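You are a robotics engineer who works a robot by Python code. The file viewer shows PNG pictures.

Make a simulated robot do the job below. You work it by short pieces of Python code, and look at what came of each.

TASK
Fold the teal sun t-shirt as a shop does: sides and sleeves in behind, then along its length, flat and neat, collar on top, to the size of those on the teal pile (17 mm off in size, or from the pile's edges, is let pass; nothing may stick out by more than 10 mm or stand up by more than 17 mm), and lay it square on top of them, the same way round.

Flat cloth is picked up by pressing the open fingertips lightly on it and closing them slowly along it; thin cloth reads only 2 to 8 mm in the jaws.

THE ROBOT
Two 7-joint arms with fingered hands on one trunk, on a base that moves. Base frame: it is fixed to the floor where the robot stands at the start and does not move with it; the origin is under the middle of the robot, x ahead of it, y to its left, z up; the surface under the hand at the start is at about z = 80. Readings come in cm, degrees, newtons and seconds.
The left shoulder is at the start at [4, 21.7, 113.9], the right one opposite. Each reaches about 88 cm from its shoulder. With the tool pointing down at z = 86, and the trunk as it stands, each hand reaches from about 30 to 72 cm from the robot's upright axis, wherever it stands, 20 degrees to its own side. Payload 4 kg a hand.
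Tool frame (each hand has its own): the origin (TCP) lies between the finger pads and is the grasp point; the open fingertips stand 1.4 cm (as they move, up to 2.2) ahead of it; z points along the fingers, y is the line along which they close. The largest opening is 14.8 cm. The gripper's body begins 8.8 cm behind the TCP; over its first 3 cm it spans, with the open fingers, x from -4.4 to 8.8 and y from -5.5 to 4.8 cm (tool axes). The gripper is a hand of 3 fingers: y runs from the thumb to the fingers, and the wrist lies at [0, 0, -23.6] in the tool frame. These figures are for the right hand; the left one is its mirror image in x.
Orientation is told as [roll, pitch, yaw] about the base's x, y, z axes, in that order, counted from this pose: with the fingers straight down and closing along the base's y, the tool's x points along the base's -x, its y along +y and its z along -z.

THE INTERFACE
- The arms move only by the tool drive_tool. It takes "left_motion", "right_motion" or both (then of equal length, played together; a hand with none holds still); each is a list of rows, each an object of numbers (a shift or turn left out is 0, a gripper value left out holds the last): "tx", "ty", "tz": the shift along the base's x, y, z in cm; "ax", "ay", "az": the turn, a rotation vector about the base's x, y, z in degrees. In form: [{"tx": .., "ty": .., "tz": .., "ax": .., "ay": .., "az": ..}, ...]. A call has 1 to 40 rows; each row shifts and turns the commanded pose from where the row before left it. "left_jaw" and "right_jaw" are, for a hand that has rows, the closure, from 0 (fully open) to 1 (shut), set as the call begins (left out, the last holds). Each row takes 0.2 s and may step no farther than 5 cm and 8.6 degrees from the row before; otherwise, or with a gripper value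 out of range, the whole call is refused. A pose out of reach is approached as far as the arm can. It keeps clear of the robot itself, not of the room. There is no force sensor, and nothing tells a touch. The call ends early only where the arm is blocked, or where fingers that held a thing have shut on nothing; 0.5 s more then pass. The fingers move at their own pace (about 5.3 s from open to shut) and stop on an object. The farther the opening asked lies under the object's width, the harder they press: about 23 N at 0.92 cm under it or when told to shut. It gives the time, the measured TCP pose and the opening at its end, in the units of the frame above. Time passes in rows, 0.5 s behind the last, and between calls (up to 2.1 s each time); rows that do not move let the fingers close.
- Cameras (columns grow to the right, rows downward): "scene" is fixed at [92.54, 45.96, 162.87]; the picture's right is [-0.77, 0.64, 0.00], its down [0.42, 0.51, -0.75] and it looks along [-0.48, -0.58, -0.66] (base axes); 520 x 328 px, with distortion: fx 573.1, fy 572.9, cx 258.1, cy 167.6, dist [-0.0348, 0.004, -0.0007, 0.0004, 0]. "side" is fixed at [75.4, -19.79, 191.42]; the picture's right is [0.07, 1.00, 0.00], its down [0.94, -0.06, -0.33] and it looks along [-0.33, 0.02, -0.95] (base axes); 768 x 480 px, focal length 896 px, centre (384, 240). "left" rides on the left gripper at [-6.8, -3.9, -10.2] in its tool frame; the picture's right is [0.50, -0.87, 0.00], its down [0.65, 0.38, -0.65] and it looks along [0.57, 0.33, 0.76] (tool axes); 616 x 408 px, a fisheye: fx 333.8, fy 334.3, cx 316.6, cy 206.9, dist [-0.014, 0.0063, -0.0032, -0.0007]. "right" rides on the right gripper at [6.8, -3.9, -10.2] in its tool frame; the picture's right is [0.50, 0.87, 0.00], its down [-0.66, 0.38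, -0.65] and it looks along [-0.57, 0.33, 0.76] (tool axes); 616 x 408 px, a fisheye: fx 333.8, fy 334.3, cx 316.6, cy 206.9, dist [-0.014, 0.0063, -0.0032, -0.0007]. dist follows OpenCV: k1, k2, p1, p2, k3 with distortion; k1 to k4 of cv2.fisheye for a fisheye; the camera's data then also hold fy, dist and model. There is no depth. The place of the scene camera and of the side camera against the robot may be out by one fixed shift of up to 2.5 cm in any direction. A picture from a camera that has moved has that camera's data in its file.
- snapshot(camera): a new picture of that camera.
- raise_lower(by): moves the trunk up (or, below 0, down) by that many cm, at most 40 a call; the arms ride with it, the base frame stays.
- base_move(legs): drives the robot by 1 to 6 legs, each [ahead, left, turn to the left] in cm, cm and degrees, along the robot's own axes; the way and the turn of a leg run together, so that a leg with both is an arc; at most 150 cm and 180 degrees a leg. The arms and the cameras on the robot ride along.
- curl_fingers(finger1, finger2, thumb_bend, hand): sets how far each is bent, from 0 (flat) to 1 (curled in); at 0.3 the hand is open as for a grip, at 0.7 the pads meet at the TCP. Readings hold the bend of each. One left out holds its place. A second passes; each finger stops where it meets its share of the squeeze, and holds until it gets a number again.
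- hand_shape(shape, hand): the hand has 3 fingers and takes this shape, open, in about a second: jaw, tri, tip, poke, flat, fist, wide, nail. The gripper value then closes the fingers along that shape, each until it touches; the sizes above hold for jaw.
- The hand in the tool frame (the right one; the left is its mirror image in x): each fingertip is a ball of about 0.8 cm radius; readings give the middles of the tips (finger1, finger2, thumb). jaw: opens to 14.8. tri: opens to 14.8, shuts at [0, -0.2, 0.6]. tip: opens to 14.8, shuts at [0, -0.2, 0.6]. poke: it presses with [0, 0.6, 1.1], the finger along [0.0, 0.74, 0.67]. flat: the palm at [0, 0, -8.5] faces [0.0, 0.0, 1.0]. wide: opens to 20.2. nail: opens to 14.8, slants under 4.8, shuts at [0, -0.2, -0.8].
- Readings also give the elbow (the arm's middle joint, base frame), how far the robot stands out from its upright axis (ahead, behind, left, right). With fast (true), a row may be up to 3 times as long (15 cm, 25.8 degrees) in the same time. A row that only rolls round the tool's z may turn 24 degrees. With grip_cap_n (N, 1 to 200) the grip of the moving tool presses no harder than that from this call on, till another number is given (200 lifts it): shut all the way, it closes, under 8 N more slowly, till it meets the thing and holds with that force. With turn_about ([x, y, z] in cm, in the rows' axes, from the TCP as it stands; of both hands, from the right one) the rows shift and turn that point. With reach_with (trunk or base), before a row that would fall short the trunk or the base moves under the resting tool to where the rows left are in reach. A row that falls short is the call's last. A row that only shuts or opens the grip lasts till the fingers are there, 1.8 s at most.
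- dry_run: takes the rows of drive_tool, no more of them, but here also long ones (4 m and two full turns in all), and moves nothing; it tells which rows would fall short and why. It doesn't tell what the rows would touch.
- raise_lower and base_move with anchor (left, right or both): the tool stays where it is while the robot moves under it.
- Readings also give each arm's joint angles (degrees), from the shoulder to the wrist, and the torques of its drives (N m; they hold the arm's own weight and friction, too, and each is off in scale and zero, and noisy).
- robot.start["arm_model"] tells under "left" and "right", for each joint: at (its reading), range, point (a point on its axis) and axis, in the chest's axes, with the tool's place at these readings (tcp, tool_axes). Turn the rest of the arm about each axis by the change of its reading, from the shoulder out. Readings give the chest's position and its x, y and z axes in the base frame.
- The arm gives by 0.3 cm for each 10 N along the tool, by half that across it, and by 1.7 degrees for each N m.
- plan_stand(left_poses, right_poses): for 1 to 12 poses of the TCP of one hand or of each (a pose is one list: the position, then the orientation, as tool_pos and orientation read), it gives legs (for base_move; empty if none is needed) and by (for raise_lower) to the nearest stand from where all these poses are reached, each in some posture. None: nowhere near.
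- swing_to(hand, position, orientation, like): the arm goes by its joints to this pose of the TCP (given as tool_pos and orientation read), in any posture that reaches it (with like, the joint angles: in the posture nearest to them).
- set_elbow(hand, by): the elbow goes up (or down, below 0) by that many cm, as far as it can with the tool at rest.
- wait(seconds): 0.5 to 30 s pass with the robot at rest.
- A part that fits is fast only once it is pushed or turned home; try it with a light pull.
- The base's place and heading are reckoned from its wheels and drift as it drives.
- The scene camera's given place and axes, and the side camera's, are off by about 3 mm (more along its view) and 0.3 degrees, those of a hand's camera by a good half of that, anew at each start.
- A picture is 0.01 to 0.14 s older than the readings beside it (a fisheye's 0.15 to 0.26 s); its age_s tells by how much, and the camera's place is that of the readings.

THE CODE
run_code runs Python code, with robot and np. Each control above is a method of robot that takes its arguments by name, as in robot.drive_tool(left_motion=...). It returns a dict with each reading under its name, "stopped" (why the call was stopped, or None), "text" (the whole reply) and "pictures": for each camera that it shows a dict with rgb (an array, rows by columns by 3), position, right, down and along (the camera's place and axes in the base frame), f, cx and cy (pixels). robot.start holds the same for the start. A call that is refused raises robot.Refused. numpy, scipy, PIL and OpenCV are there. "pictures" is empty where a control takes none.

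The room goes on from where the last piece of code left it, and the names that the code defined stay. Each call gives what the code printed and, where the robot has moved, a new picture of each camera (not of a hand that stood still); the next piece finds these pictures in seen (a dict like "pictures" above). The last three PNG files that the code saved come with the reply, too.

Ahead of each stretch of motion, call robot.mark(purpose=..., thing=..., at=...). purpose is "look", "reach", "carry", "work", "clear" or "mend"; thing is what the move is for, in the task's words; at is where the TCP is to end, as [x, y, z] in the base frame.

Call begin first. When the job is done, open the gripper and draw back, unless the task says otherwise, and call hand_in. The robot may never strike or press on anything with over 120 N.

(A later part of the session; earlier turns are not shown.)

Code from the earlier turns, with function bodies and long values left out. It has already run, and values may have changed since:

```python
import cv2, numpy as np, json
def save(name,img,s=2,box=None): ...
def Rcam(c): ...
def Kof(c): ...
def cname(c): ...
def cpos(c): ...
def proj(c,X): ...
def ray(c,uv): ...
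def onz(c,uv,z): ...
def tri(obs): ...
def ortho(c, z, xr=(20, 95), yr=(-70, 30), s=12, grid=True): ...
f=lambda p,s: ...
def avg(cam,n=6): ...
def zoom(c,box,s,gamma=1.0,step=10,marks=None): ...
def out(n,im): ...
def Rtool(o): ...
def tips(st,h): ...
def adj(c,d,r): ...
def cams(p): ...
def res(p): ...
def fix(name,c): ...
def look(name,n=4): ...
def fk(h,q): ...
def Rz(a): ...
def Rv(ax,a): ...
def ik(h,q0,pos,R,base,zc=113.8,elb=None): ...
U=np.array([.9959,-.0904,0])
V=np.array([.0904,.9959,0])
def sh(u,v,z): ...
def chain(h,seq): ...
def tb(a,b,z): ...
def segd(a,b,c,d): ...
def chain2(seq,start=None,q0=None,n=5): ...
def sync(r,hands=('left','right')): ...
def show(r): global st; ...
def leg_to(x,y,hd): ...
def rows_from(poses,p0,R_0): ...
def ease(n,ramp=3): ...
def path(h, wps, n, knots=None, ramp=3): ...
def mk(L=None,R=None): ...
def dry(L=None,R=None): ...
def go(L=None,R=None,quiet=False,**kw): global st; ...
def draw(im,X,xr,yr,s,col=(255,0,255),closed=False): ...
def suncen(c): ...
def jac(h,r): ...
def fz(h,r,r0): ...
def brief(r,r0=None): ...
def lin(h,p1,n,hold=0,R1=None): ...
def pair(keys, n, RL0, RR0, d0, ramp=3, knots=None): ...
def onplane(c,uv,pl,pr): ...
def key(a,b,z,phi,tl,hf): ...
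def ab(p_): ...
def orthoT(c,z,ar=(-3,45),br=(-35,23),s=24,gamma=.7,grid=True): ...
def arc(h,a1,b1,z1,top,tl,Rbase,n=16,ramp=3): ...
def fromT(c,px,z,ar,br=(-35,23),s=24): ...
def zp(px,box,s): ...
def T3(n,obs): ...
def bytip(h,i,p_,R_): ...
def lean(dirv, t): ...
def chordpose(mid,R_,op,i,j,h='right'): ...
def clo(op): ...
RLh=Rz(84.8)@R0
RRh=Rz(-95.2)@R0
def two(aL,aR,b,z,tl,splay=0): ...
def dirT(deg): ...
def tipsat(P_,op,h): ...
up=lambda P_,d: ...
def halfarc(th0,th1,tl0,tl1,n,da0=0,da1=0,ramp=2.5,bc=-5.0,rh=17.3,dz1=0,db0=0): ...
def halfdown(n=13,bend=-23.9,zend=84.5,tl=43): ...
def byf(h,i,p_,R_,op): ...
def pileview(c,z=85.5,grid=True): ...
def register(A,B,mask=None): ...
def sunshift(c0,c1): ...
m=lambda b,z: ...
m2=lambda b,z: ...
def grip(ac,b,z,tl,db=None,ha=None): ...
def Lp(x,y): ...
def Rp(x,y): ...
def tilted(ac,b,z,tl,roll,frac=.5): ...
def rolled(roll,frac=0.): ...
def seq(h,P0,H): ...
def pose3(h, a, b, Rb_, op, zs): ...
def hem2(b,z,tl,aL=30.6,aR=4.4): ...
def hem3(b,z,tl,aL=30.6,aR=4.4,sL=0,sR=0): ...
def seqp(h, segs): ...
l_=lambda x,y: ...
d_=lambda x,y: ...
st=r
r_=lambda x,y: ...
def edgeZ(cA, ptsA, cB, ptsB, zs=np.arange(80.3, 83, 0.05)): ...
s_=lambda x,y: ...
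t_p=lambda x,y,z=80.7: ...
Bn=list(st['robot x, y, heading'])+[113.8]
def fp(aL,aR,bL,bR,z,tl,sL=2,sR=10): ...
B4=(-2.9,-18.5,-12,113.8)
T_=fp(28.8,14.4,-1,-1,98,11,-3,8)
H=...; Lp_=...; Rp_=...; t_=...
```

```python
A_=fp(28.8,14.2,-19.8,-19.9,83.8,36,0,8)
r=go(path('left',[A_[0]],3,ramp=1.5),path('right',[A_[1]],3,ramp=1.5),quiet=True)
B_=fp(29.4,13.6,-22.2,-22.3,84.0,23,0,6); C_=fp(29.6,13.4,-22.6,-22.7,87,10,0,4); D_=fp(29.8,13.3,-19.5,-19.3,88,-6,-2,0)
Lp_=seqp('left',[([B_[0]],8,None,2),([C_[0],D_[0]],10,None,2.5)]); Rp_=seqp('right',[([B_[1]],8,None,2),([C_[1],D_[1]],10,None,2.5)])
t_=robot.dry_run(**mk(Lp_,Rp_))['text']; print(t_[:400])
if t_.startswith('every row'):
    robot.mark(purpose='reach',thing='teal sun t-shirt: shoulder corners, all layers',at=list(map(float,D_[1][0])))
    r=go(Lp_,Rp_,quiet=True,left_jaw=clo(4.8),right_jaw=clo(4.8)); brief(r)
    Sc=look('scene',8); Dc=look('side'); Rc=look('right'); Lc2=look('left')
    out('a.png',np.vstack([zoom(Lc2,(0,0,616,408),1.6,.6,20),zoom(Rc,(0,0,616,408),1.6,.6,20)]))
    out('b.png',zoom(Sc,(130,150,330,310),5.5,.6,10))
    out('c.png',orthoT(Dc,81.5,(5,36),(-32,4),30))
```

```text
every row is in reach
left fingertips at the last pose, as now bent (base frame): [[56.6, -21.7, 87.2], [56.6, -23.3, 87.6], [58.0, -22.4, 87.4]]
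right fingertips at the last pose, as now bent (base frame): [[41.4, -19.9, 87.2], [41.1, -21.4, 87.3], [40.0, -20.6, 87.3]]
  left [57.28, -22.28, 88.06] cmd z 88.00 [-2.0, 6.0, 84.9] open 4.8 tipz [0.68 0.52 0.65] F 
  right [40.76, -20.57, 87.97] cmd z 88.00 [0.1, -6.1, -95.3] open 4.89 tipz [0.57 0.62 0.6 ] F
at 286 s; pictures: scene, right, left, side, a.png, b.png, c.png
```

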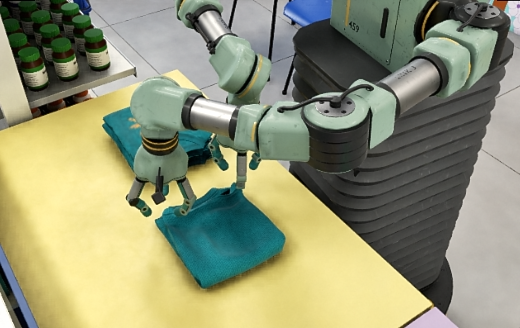

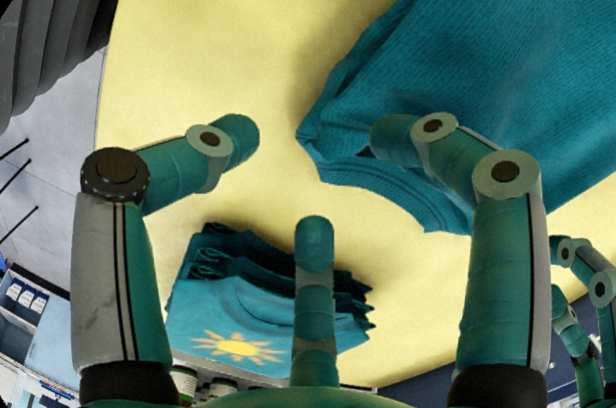

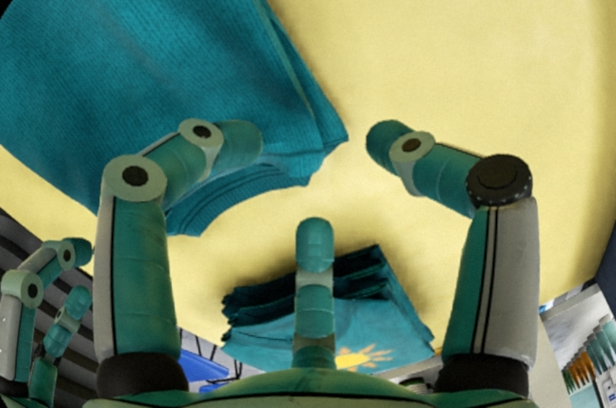

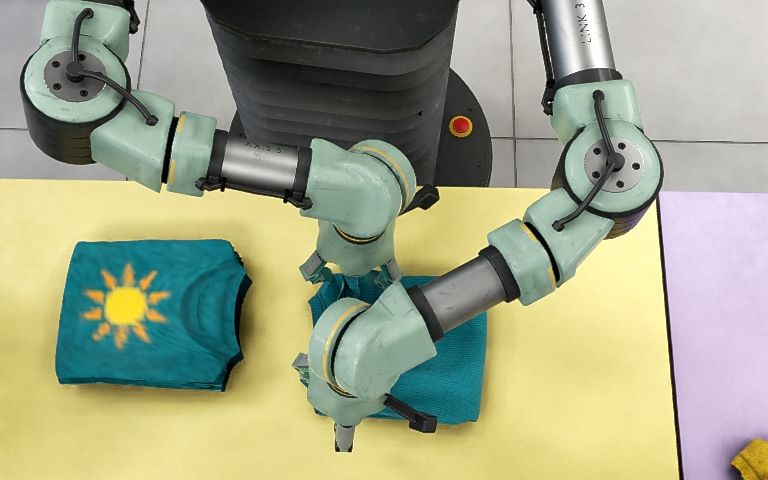

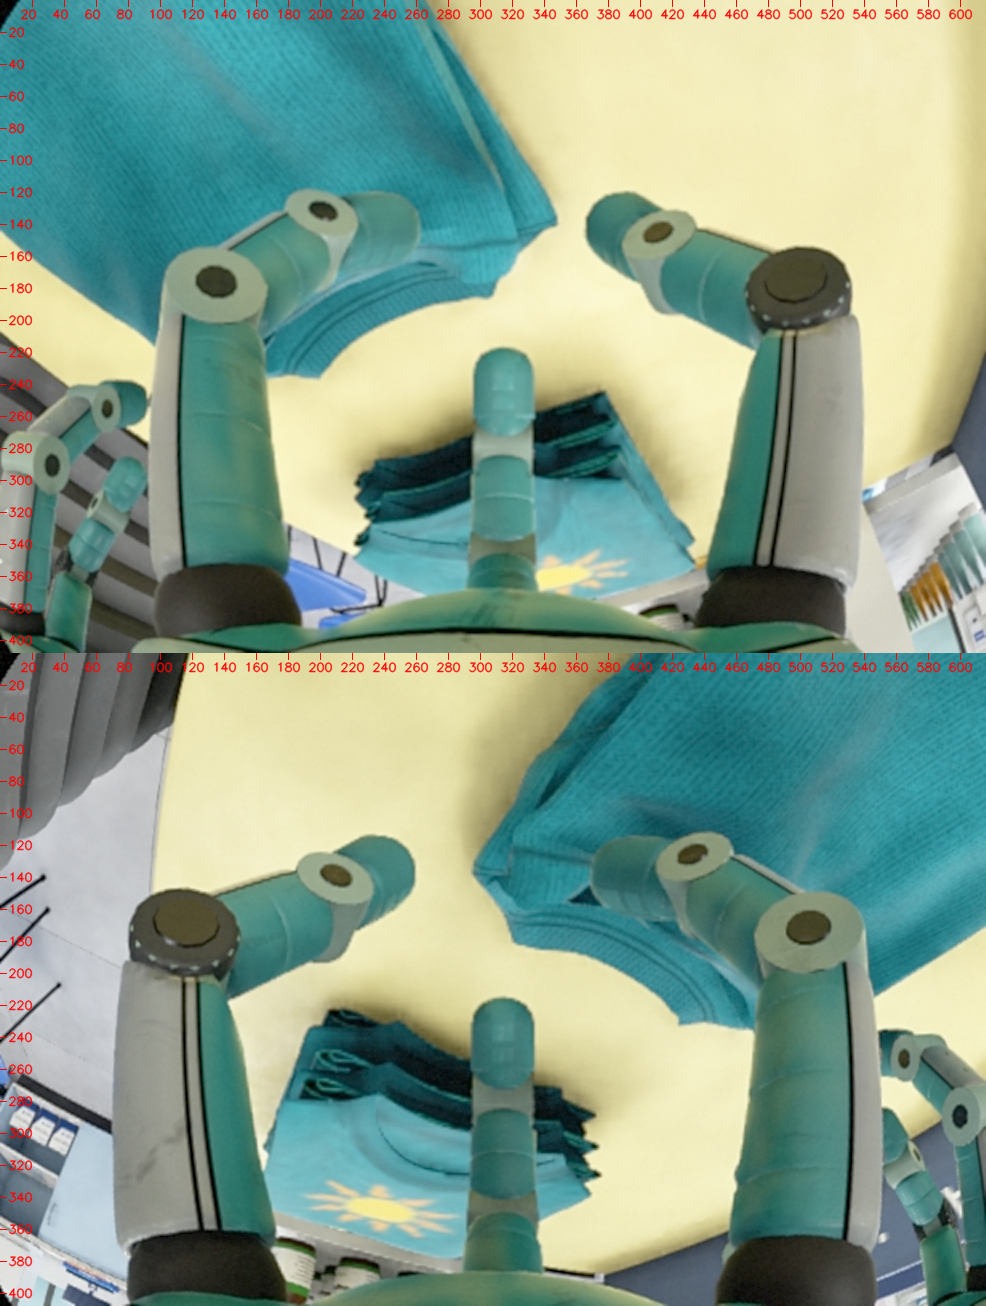

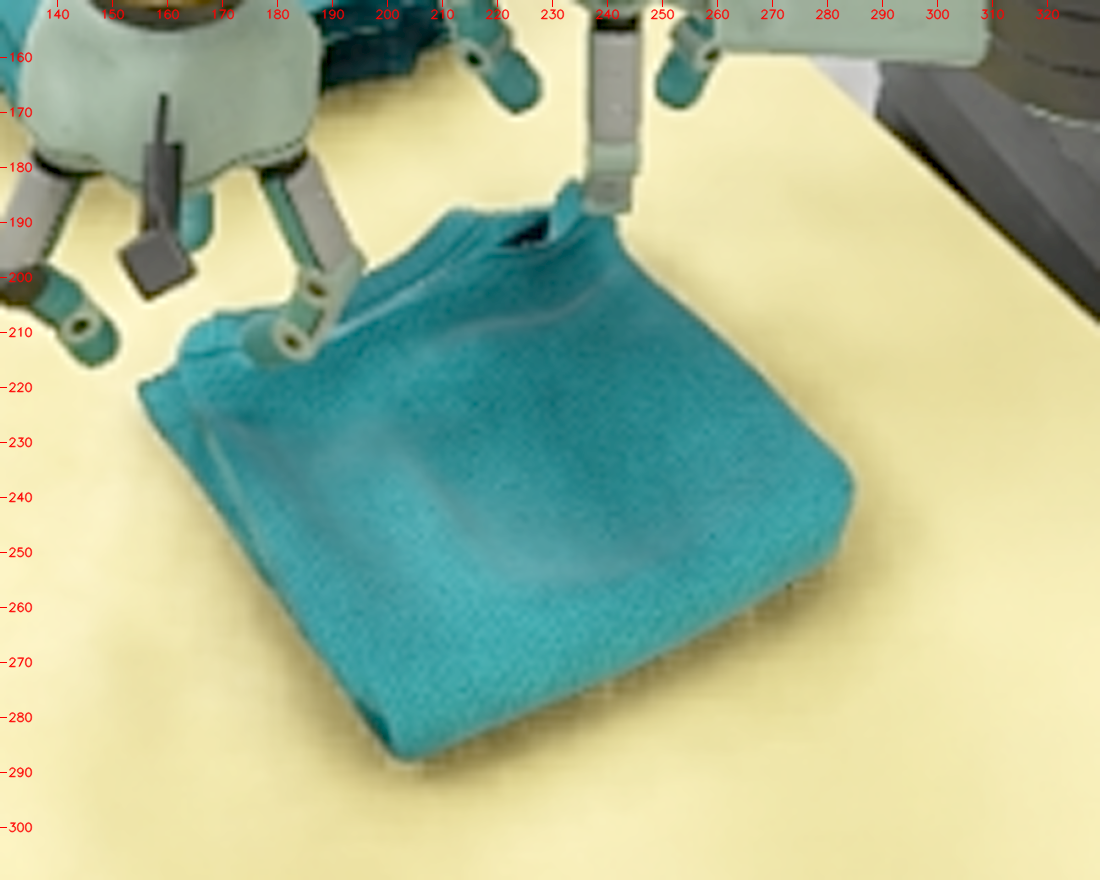

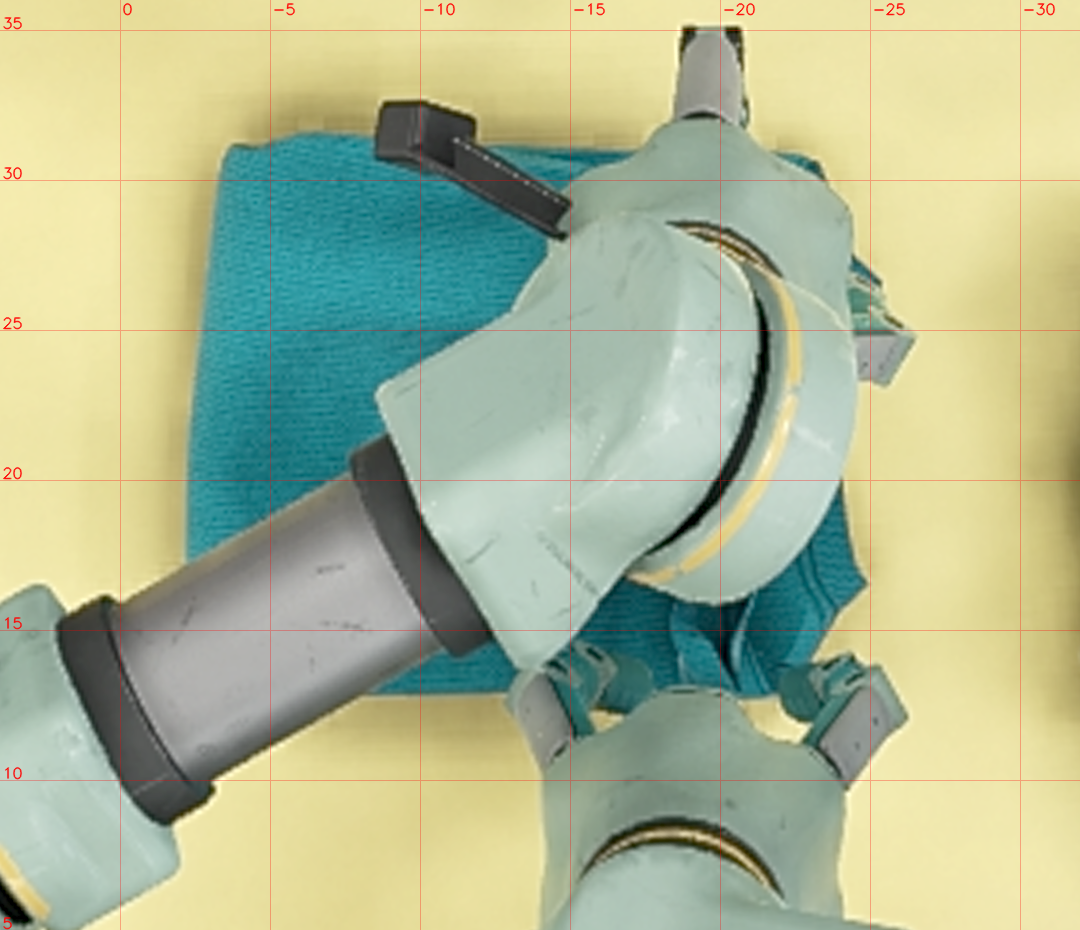

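```python
Rc=look('right',8); Lc2=look('left',8); Sc=look('scene',12)
out('a.png',np.vstack([zoom(Lc2,(220,60,380,210),6,.55,10),zoom(Rc,(270,60,430,210),6,.55,10)]))
out('b.png',zoom(Sc,(148,172,258,252),10,.6,10))
out('c.png',np.hstack([orthoT(Lc2,81.5,(20,34),(-27,-13),40),orthoT(Rc,81.5,(9,23),(-27,-13),40)]))
print('neck tips by hand cams',ab(onz(Lc2,(308.5,185),80.3)),ab(onz(Lc2,(199,236),80.4)),ab(onz(Rc,(321,181),80.4)),ab(onz(Rc,(425,231.5),80.3)))
print('far shoulder',ab(onz(Lc2,(348.5,139.5),80.9)))
```

```text
neck tips by hand cams [ 26.48 -25.9   80.3 ] [ 16.27 -25.45  80.4 ] [ 16.47 -25.    80.4 ] [ 26.35 -25.17  80.3 ]
far shoulder [ 30.67 -23.58  80.9 ]
at 286 s; pictures: a.png, b.png, c.png
```

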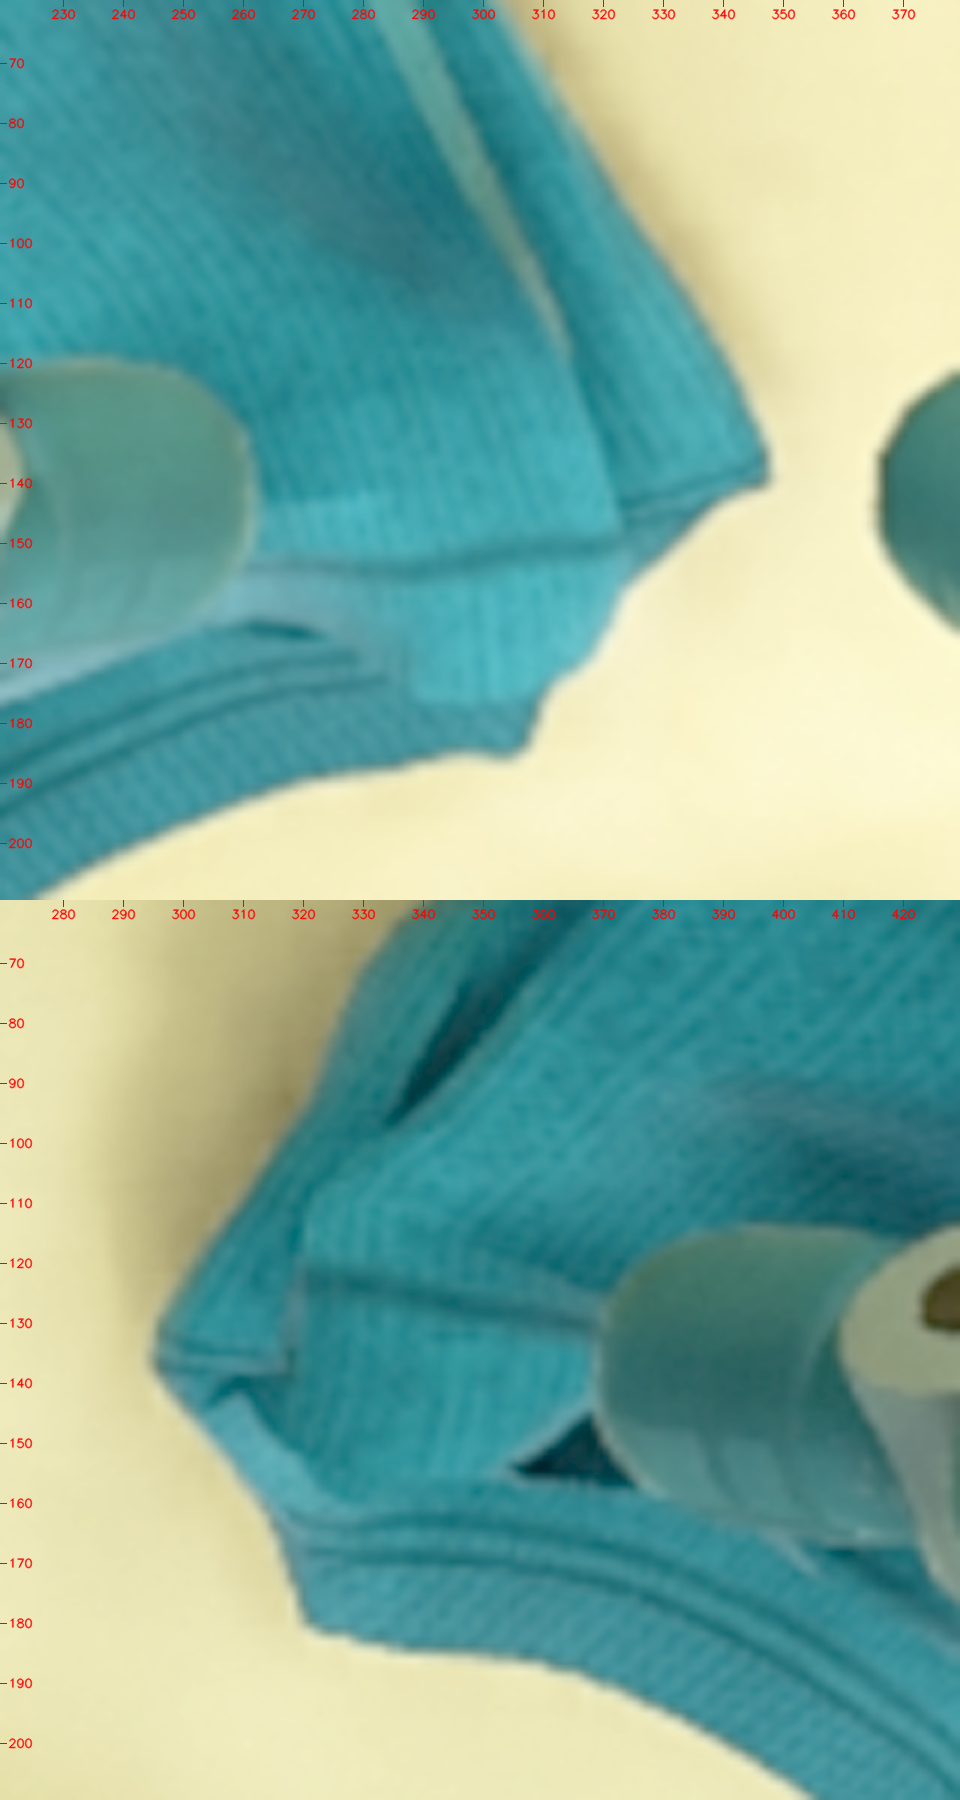

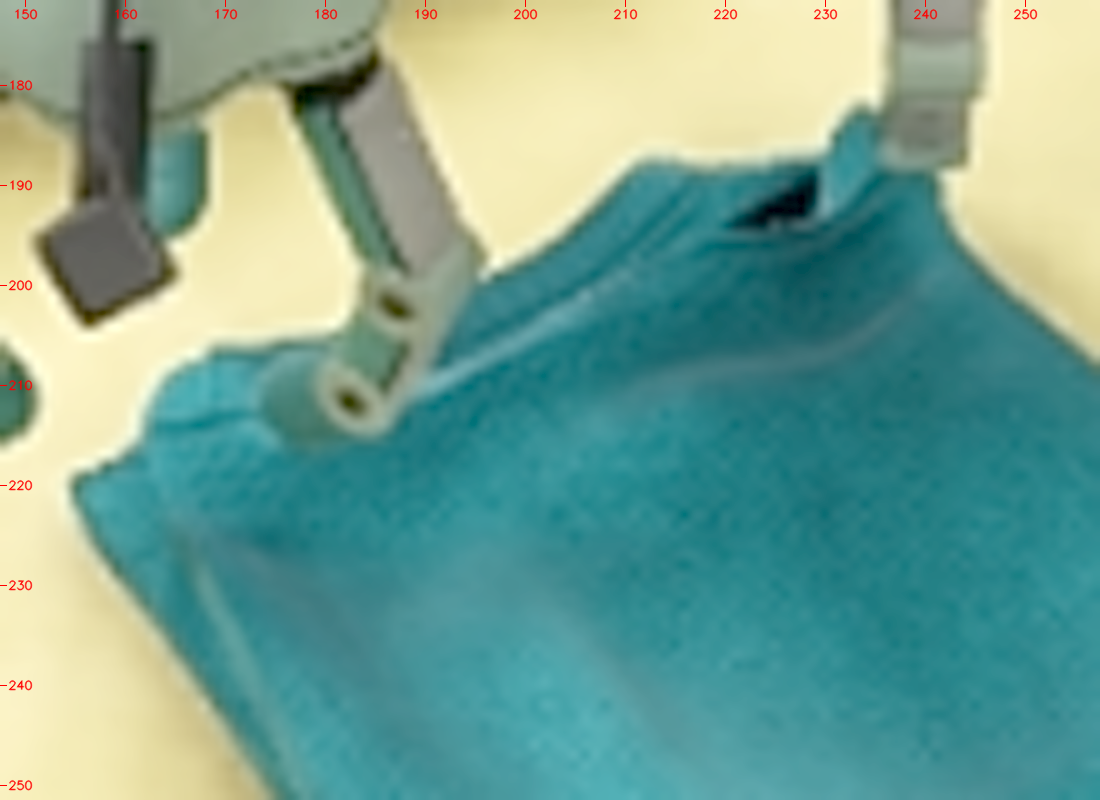

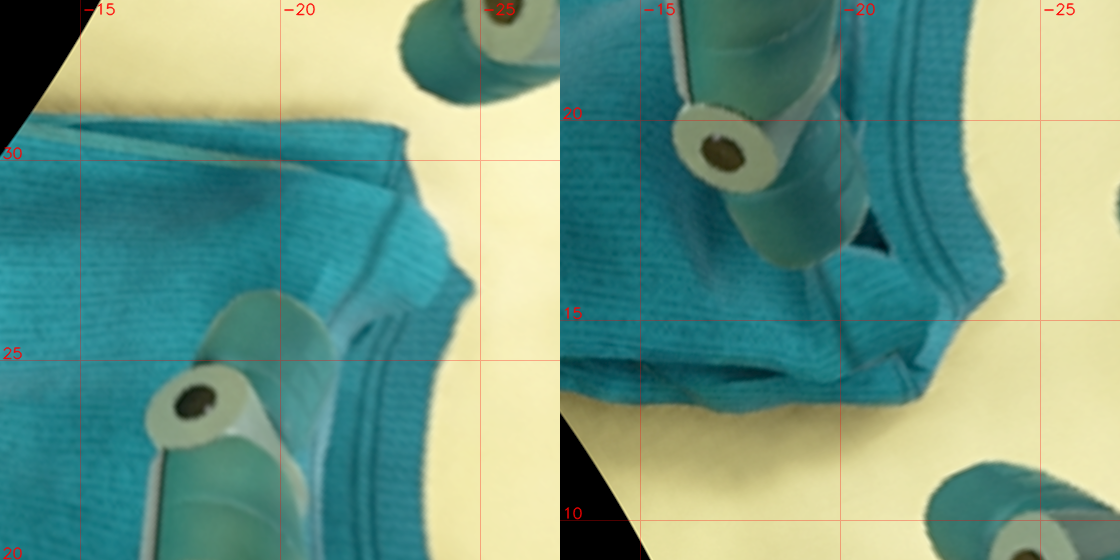

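```python
OPE=4.9
PLe=pose3('left',29.45,-22.85,RLh,OPE,[81.65,80.72,80.72]); PRe=pose3('right',13.75,-22.0,RRh,OPE,[81.65,80.72,80.72])
print(tipsat(PLe,OPE,'left'),tipsat(PRe,OPE,'right'))
def strokein(h,P_,Rb_):
    t0=tipsat(P_,OPE,h)[0]
    S1=byf(h,0,tb(t0[0],t0[1]+3.0,83.9),lean(V,-20)@Rb_,OPE); S2=byf(h,0,tb(t0[0],t0[1],82.5),lean(V,-8)@Rb_,OPE)
    return path(h,[S1,S2,P_],18,[0,.36,.66,1],2.5)
Lp_=strokein('left',PLe,lean(-U,2)@RLh); Rp_=strokein('right',PRe,lean(U,2)@RRh)
t_=robot.dry_run(**mk(Lp_,Rp_))['text']; print(t_[:400])
if t_.startswith('every row'):
    robot.mark(purpose='reach',thing='teal sun t-shirt: shoulder corners, all layers',at=list(map(float,PRe[0])))
    r0=st
    r=go(Lp_,Rp_,quiet=True); brief(r,r0)
    for h in('left','right'): print(np.array([ab(p_) for p_ in tips(r,h)]))
    Lc2=look('left'); Rc=look('right'); Sc=look('scene',8)
    out('a.png',np.vstack([zoom(Lc2,(170,40,470,270),3.2,.55,20),zoom(Rc,(170,40,470,270),3.2,.55,20)]))
    out('b.png',zoom(Sc,(120,150,320,310),5.5,.6,10))
```

```text
[[ 27.86 -20.09  81.65]
 [ 27.81 -25.64  80.72]
 [ 32.68 -22.82  80.72]] [[ 15.35 -19.24  81.65]
 [ 15.39 -24.79  80.72]
 [ 10.51 -21.97  80.72]]
every row is in reach
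left fingertips at the last pose, as now bent (base frame): [[55.3, -22.7, 81.7], [54.8, -28.2, 80.7], [59.8, -25.9, 80.8]]
right fingertips at the last pose, as now bent (base frame): [[42.8, -20.8, 81.6], [42.4, -26.2, 80.7], [37.9, -23.0, 80.7]]
  left [56.66, -25.86, 81.86] cmd z 81.62 [5.2, -9.4, 84.2] open 4.82 tipz [0.68 0.52 0.65] F [-2.29 -0.75  4.35]
  right [40.88, -23.52, 81.92] cmd z 81.62 [5.9, 9.5, -94.8] open 4.86 tipz [0.61 0.66 0.6 ] F [ 0.57 -3.76  6.74]
[[ 27.95 -20.4   81.79]
 [ 27.82 -25.95  81.04]
 [ 32.67 -23.14  80.94]]
[[ 15.17 -19.52  81.94]
 [ 15.27 -24.99  80.98]
 [ 10.46 -22.2   81.01]]
at 290 s; pictures: scene, right, left, side, a.png, b.png
```

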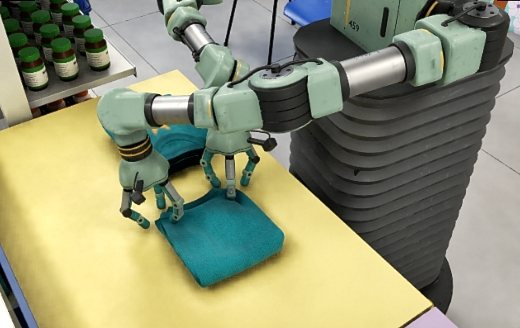

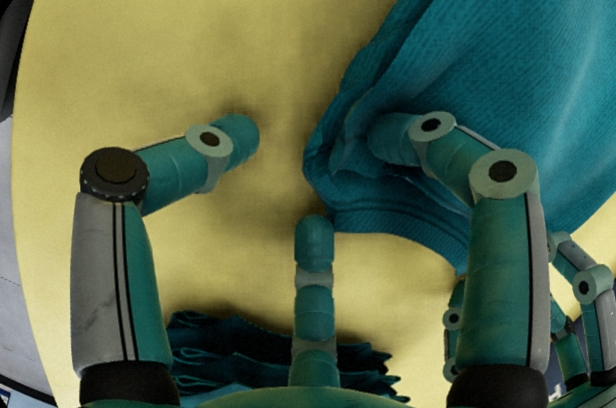

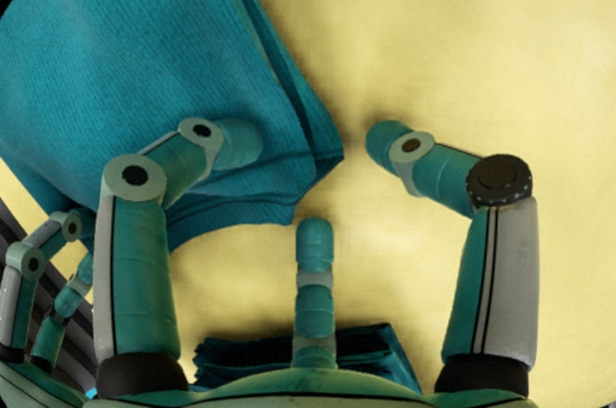

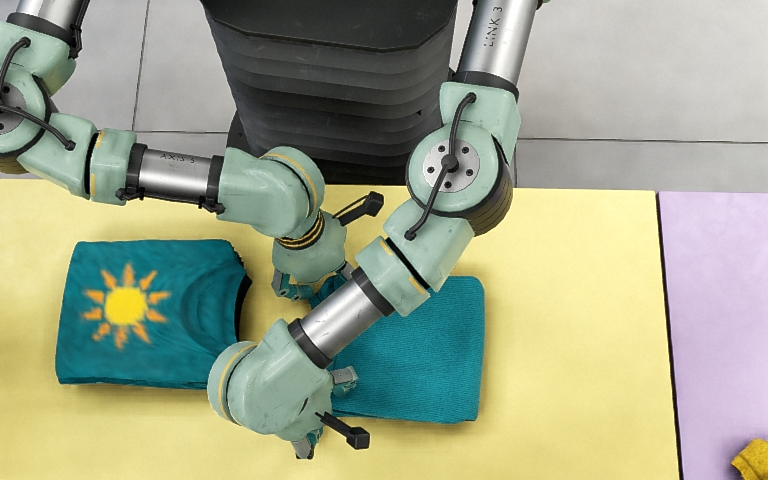

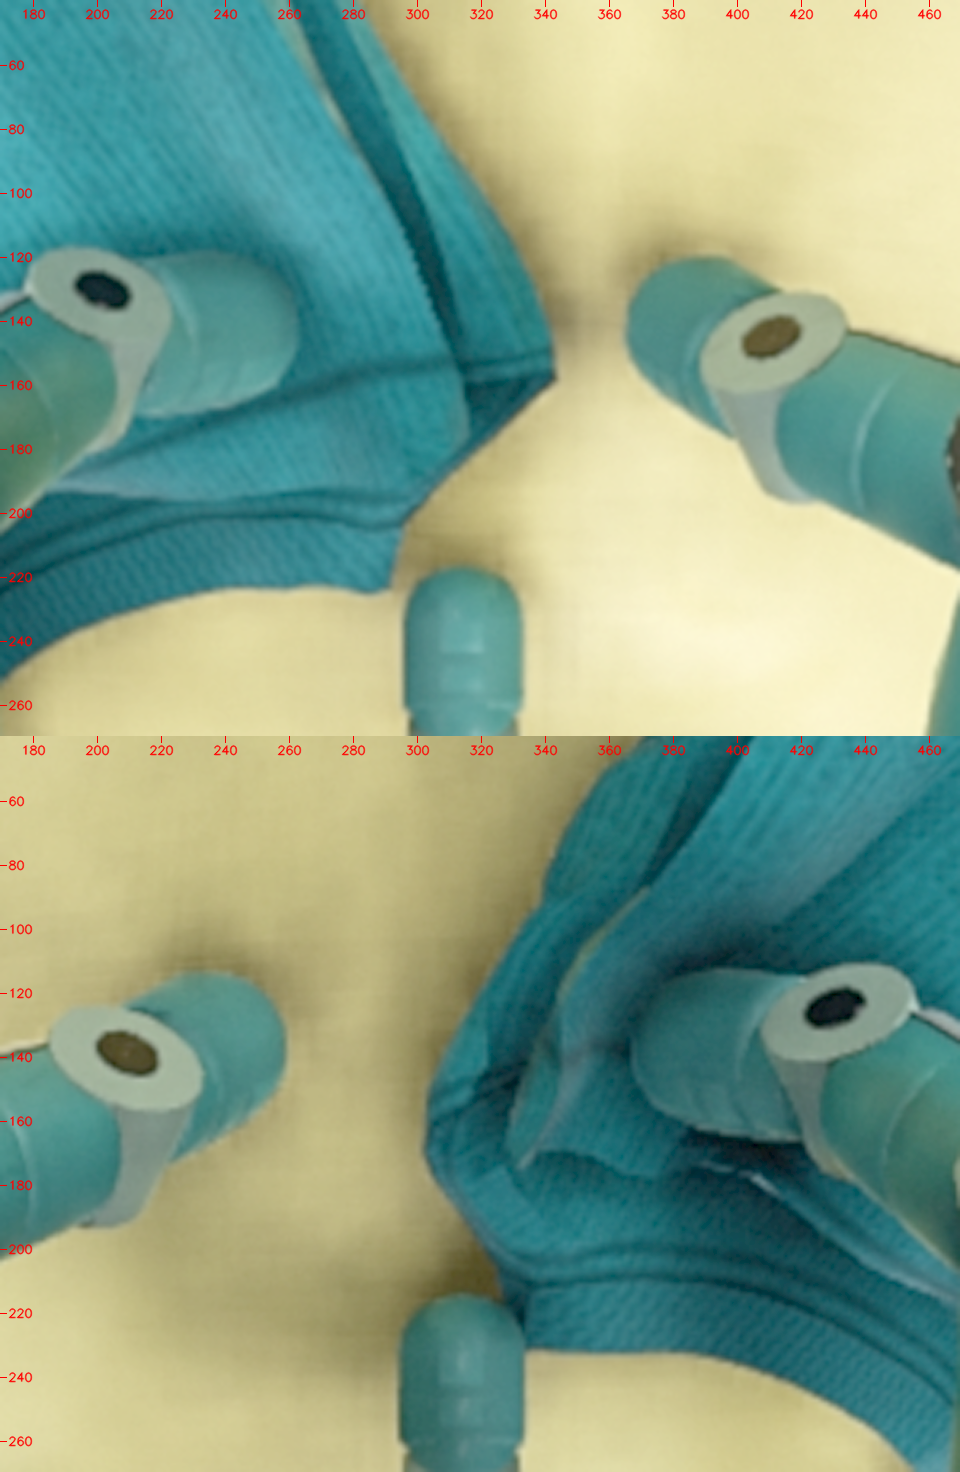

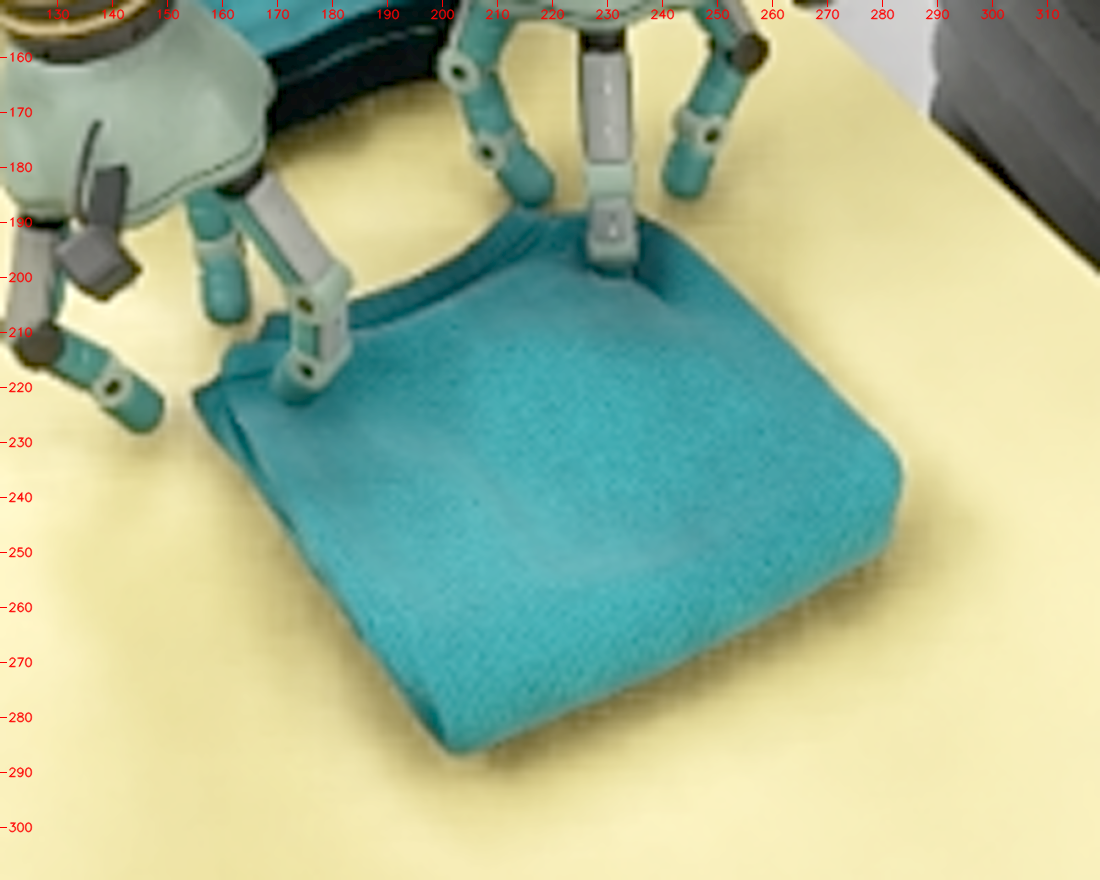

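```python
robot.mark(purpose='carry',thing='teal sun t-shirt',at=list(map(float,tb(11,-35.5,88.5))))
r=go(lin('left',PLe[0],1,9),lin('right',PRe[0],1,9),quiet=True,left_jaw=1,right_jaw=1); brief(r,r0)
print(r['left_fingertips'],r['right_fingertips'])
E1=fp(29.55,13.55,-22.6,-21.9,88.5,5,3,7)
r=go(path('left',[E1[0]],8,ramp=2.5),path('right',[E1[1]],8,ramp=2.5),quiet=True); brief(r,r0)
Lc2=look('left'); Rc=look('right'); Sc=look('scene',8); Dc=look('side')
out('a.png',np.vstack([zoom(Lc2,(0,0,616,408),1.6,.6,20),zoom(Rc,(0,0,616,408),1.6,.6,20)]))
out('b.png',zoom(Sc,(120,130,320,300),5.5,.6,10))
```

```text
left [56.69, -25.8, 81.77] cmd z 81.62 [5.4, -9.6, 84.3] open 0.0 tipz [0.29 0.66 0.68] F [-1.55 -1.12  2.54]
  right [40.97, -23.51, 81.78] cmd z 81.62 [5.9, 9.8, -94.8] open 0.0 tipz [0.41 0.57 0.55] F [ 1.74 -2.65  3.71]
[[-1.25, 0.86, 0.29], [0.53, 0.66, 0.66], [0.03, -0.09, 0.68]] [[1.24, 0.65, 0.41], [-0.21, 0.52, 0.57], [-0.05, -0.35, 0.55]]
  left [56.72, -25.39, 88.55] cmd z 88.50 [2.9, -5.2, 84.6] open 0.0 tipz [0.29 0.66 0.68] F [-2.3  -0.82  0.95]
  right [40.83, -23.23, 88.51] cmd z 88.50 [7.0, 5.2, -95.2] open 0.0 tipz [0.41 0.57 0.55] F [ 0.63 -2.22  1.49]
at 299 s; pictures: scene, right, left, side, a.png, b.png
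```

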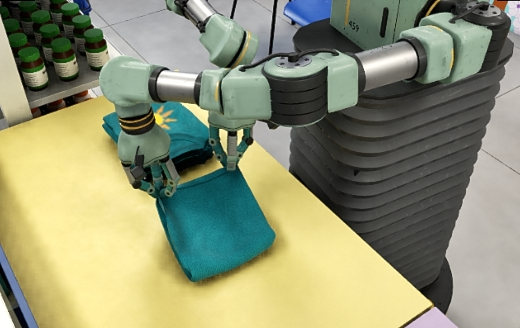

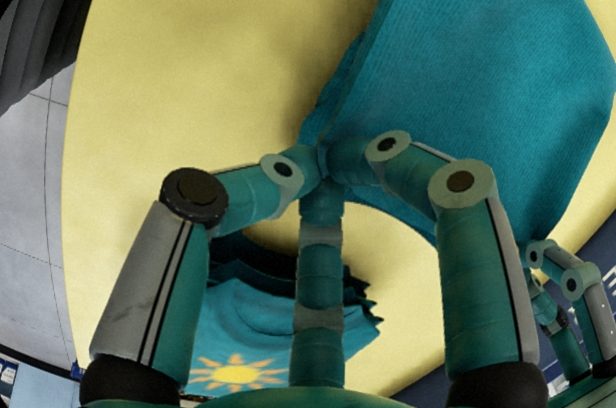

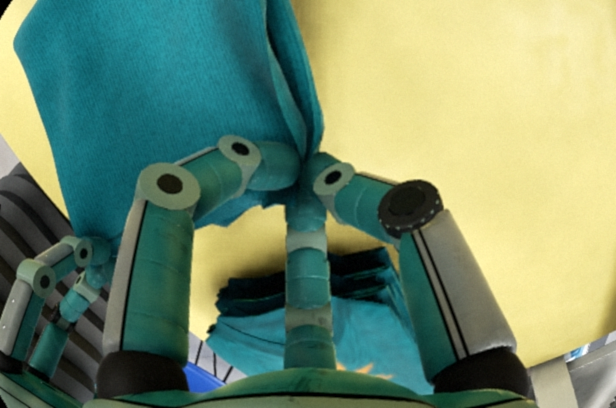

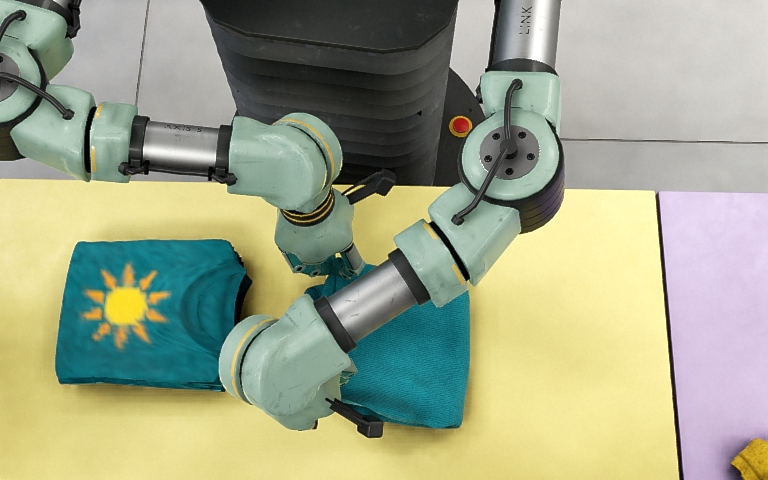

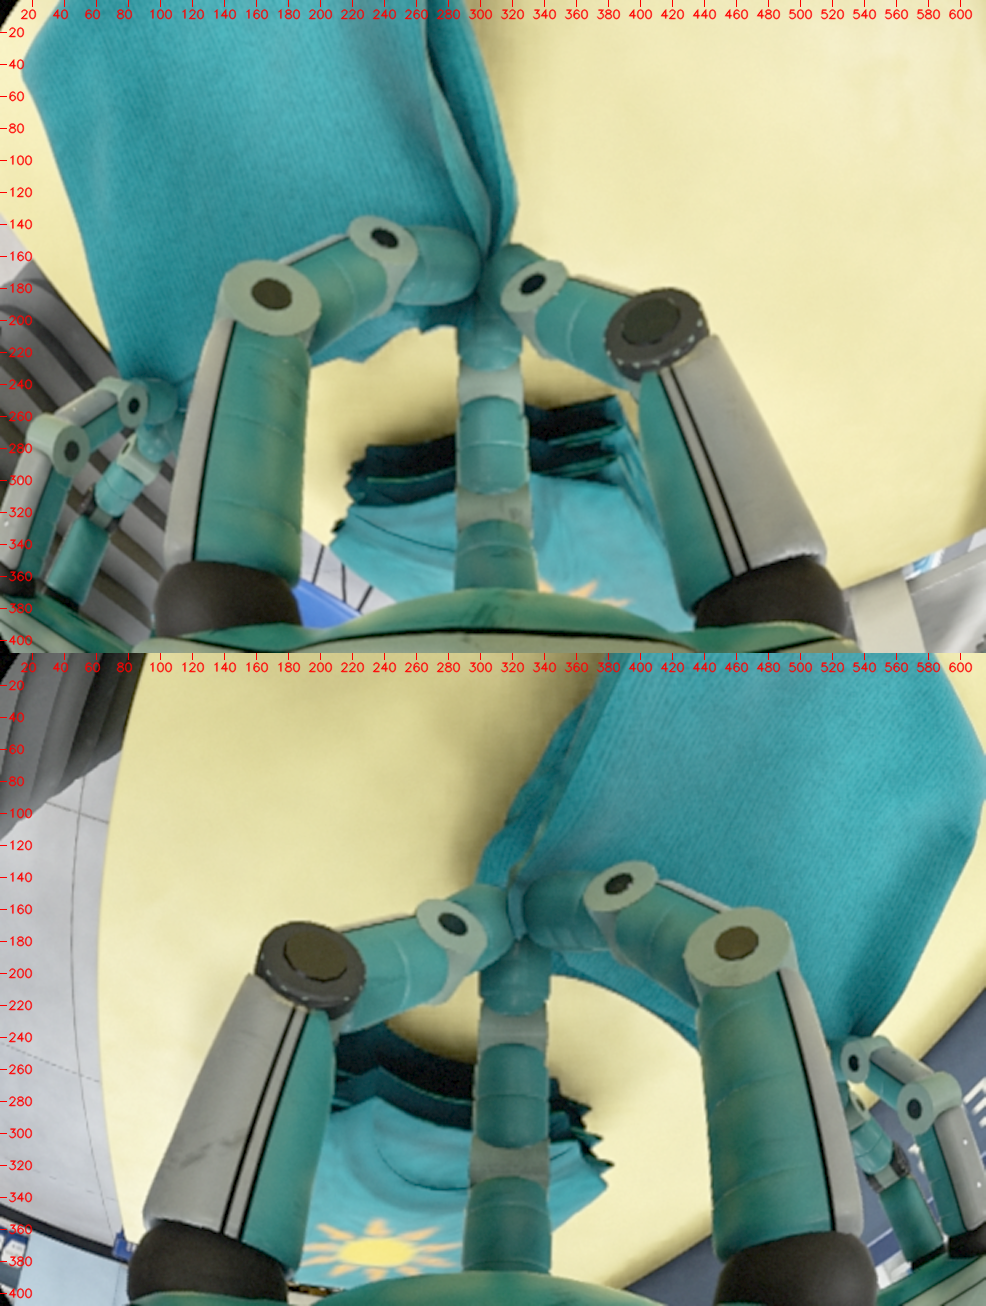

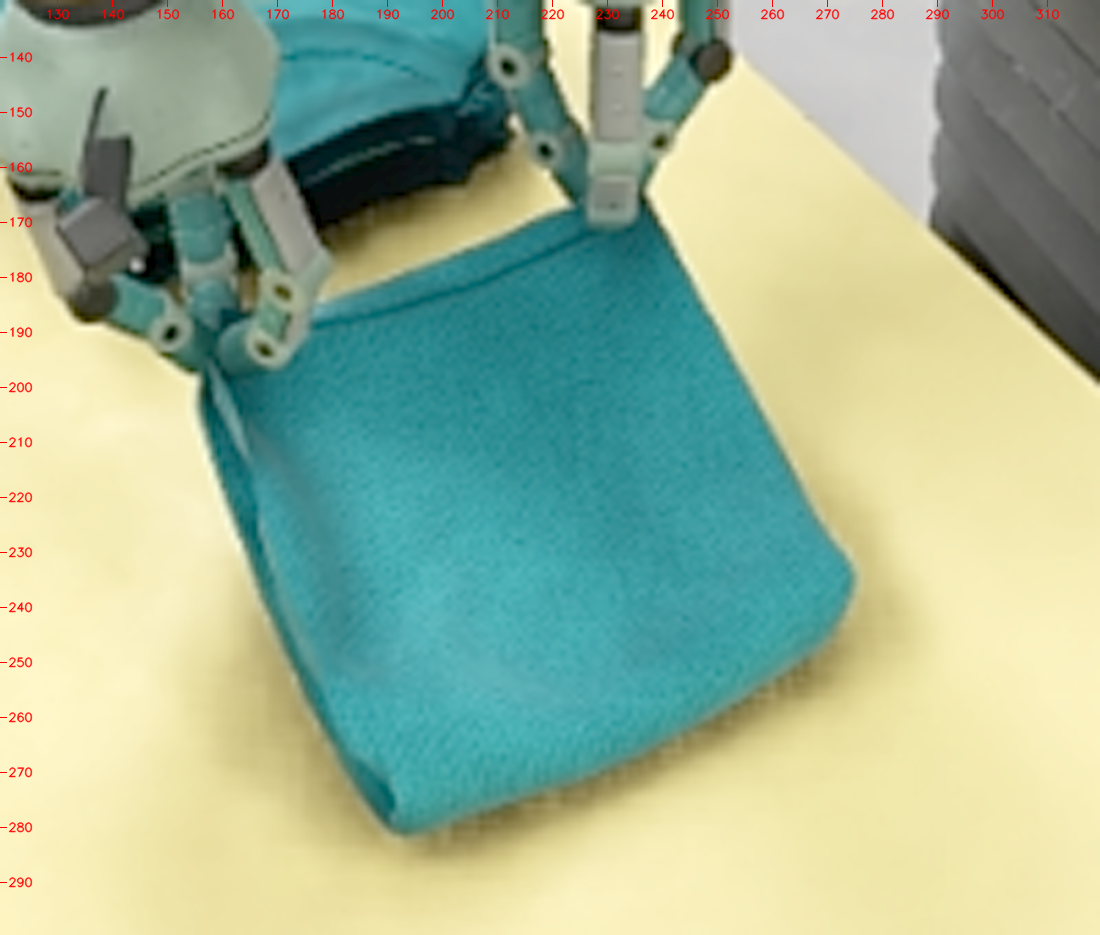

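```python
def ge(ac,b,z,tl,sL=3,sR=7,db=-0.3,ha=8.0): return fp(ac+ha,ac-ha,b+db,b-db,z,tl,sL,sR)
def chain3(seq,start=None,q0=None,n=5):
    start=start or st
    q={h:np.array(q0[h] if q0 else start[h+'_joint angles'],float) for h in('left','right')}
    for nm,L_,R_,b in seq:
        tg={'left':L_,'right':R_}; G={}; s=nm.ljust(6)
        for h in q:
            q[h],e,el,w=ik(h,q[h],tg[h][0],tg[h][1],b[:3],b[3])
            sho=np.array([b[0],b[1],b[3]])+Rz(b[2])@[4,21.7*(1 if h=='left' else -1),0]; G[h]=[sho,el,w,w+(tg[h][0]-w)*.6]
            s+=f' | {h[0]} q{q[h].round(0)} e{e:.1f} elb{ab(el).round(0)} r{np.linalg.norm(w-sho):.0f}'
        print(s,'gap %.0f'%min(segd(G['left'][i],G['left'][i+1],G['right'][j],G['right'][j+1]) for i in range(3) for j in range(3)))
for B5 in [(-4.2,-34,-15,114.3),(-4.3,-35,-22,114.3),(-4.0,-32,-28,114.3)]:
    print(B5,ab(np.array([B5[0],B5[1],0])))
    chain3([('hang',*ge(18.8,-45,108,-5),B5),('over',*ge(18.8,-56,105.5,-10),B5),('mid',*ge(18.8,-45,101,-25),B5),('end',*ge(18.8,-36.3,89,-40),B5),('rel',*ge(18.8,-33,90,-25),B5)])
```

```text
(-4.2, -34, -15, 114.3) [-30.34 -36.89   0.  ]
hang   | l q[ 113.    5. -104.   54.  -96.  112.   21.] e0.0 elb[ 11. -22. 128.] r60 | r q[ 117.   13.  -91.  105. -108.  112. -136.] e0.0 elb[  1. -70. 131.] r45 gap 15
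over   | l q[ 108.  -14. -106.   27.  -92.  111.   14.] e0.0 elb[  8. -33. 124.] r64 | r q[ 117.   27.  -98.  113. -113.  113. -144.] e0.0 elb[ -3. -78. 130.] r41 gap 14
mid    | l q[ 106.   20. -105.   75.  -79.   77.   36.] e0.0 elb[ 12. -12. 124.] r55 | r q[ 112.    0. -101.  102. -122.  125. -138.] e0.0 elb[  4. -62. 128.] r46 gap 16
end    | l q[  94.   38. -111.   86.  -64.   52.   22.] e0.0 elb[ 11.  -1. 115.] r52 | r q[  92.  -23. -107.   78. -153.  149. -154.] e0.0 elb[  5. -48. 115.] r54 gap 16
rel    | l q[ 101.   36. -115.   86.  -77.   64.   30.] e0.0 elb[ 11.  -3. 119.] r51 | r q[  98.  -20. -104.   83. -130.  123. -133.] e0.0 elb[  5. -50. 118.] r53 gap 16
(-4.3, -35, -22, 114.3) [-30.35 -37.9    0.  ]
hang   | l q[ 114.   18. -104.   67.  -97.  110.   29.] e0.0 elb[ 14. -20. 128.] r57 | r q[ 116.    5.  -90.   98. -108.  111. -140.] e0.0 elb[ -1. -69. 131.] r47 gap 17
over   | l q[ 110.    3. -107.   51.  -89.  102.   30.] e0.0 elb[ 13. -29. 126.] r61 | r q[ 116.   18.  -96.  107. -112.  112. -147.] e0.0 elb[ -4. -77. 130.] r44 gap 16
mid    | l q[ 108.   32. -107.   85.  -81.   75.   41.] e0.0 elb[ 14. -11. 124.] r52 | r q[ 113.   -8. -100.   95. -121.  123. -142.] e0.0 elb[  1. -61. 128.] r48 gap 17
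end    | l q[  95.   50. -112.   93.  -67.   50.   26.] e0.0 elb[ 12.  -0. 115.] r49 | r q[  88.  -23. -101.   82. -164.  153. -161.] e3.1 elb[  3. -53. 113.] r53 gap 18
rel    | l q[ 102.   48. -115.   94.  -81.   64.   34.] e0.0 elb[ 12.  -2. 119.] r49 | r q[  85.  -23.  -91.   81. -164.  148. -157.] e1.5 elb[  3. -53. 112.] r53 gap 18
(-4.0, -32, -28, 114.3) [-30.32 -34.88   0.  ]
hang   | l q[ 115.   22. -104.   71.  -98.  110.   34.] e0.0 elb[ 16. -18. 128.] r56 | r q[ 117.    3.  -91.   96. -107.  110. -146.] e0.0 elb[ -4. -68. 131.] r48 gap 18
over   | l q[ 111.    7. -107.   53.  -90.  101.   34.] e0.0 elb[ 14. -28. 127.] r60 | r q[ 116.   15.  -97.  103. -111.  109. -153.] e0.0 elb[ -8. -75. 130.] r46 gap 17
mid    | l q[ 109.   36. -108.   88.  -83.   74.   47.] e0.0 elb[ 17. -10. 124.] r51 | r q[ 113.  -10. -100.   94. -122.  121. -146.] e0.0 elb[ -1. -61. 128.] r49 gap 18
end    | l q[  95.   56. -112.   98.  -71.   47.   34.] e0.0 elb[ 14.   1. 115.] r47 | r q[  89.  -23. -100.   85. -164.  150. -161.] e3.5 elb[  1. -53. 113.] r52 gap 18
rel    | l q[ 103.   53. -116.   99.  -85.   62.   41.] e0.0 elb[ 14.  -0. 119.] r47 | r q[  85.  -23.  -91.   84. -164.  146. -158.] e2.0 elb[  1. -53. 112.] r52 gap 18
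at 299 s; pictures: none, as the robot has not moved
```

```python
B5=(-4.1,-33,-15,114.3)
H=[ge(21.2,-20.5,97,3),ge(19.8,-20.5,105.5,0),ge(19.2,-22,109.5,-3)]
Lp_=path('left',[x[0] for x in H],15,[0,.4,.8,1],2.5); Rp_=path('right',[x[1] for x in H],15,[0,.4,.8,1],2.5)
t_=robot.dry_run(**mk(Lp_,Rp_))['text']; print(t_[:400])
if t_.startswith('every row'):
    r=go(Lp_,Rp_,quiet=True); brief(r)
    Lc2=look('left'); Rc=look('right'); Sc=look('scene',8); Dc=look('side')
    out('a.png',np.vstack([zoom(Lc2,(0,0,616,408),1.6,.6,20),zoom(Rc,(0,0,616,408),1.6,.6,20)]))
    out('b.png',zoom(Sc,(130,30,320,230),5,.6,10))
```

```text
every row is in reach
left fingertips at the last pose, as now bent (base frame): [[53.7, -23.6, 109.2], [53.6, -25.3, 108.9], [54.5, -24.8, 108.9]]
right fingertips at the last pose, as now bent (base frame): [[39.4, -21.8, 109.1], [39.1, -23.1, 109.0], [38.2, -22.8, 108.8]]
  left [54.44, -24.75, 109.53] cmd z 109.50 [3.1, 2.7, 84.7] open 0.0 tipz [0.29 0.66 0.68] F 
  right [38.5, -22.84, 109.49] cmd z 109.50 [7.1, -3.0, -95.1] open 0.0 tipz [0.47 0.7  0.55] F
at 304 s; pictures: scene, right, left, side, a.png, b.png
```

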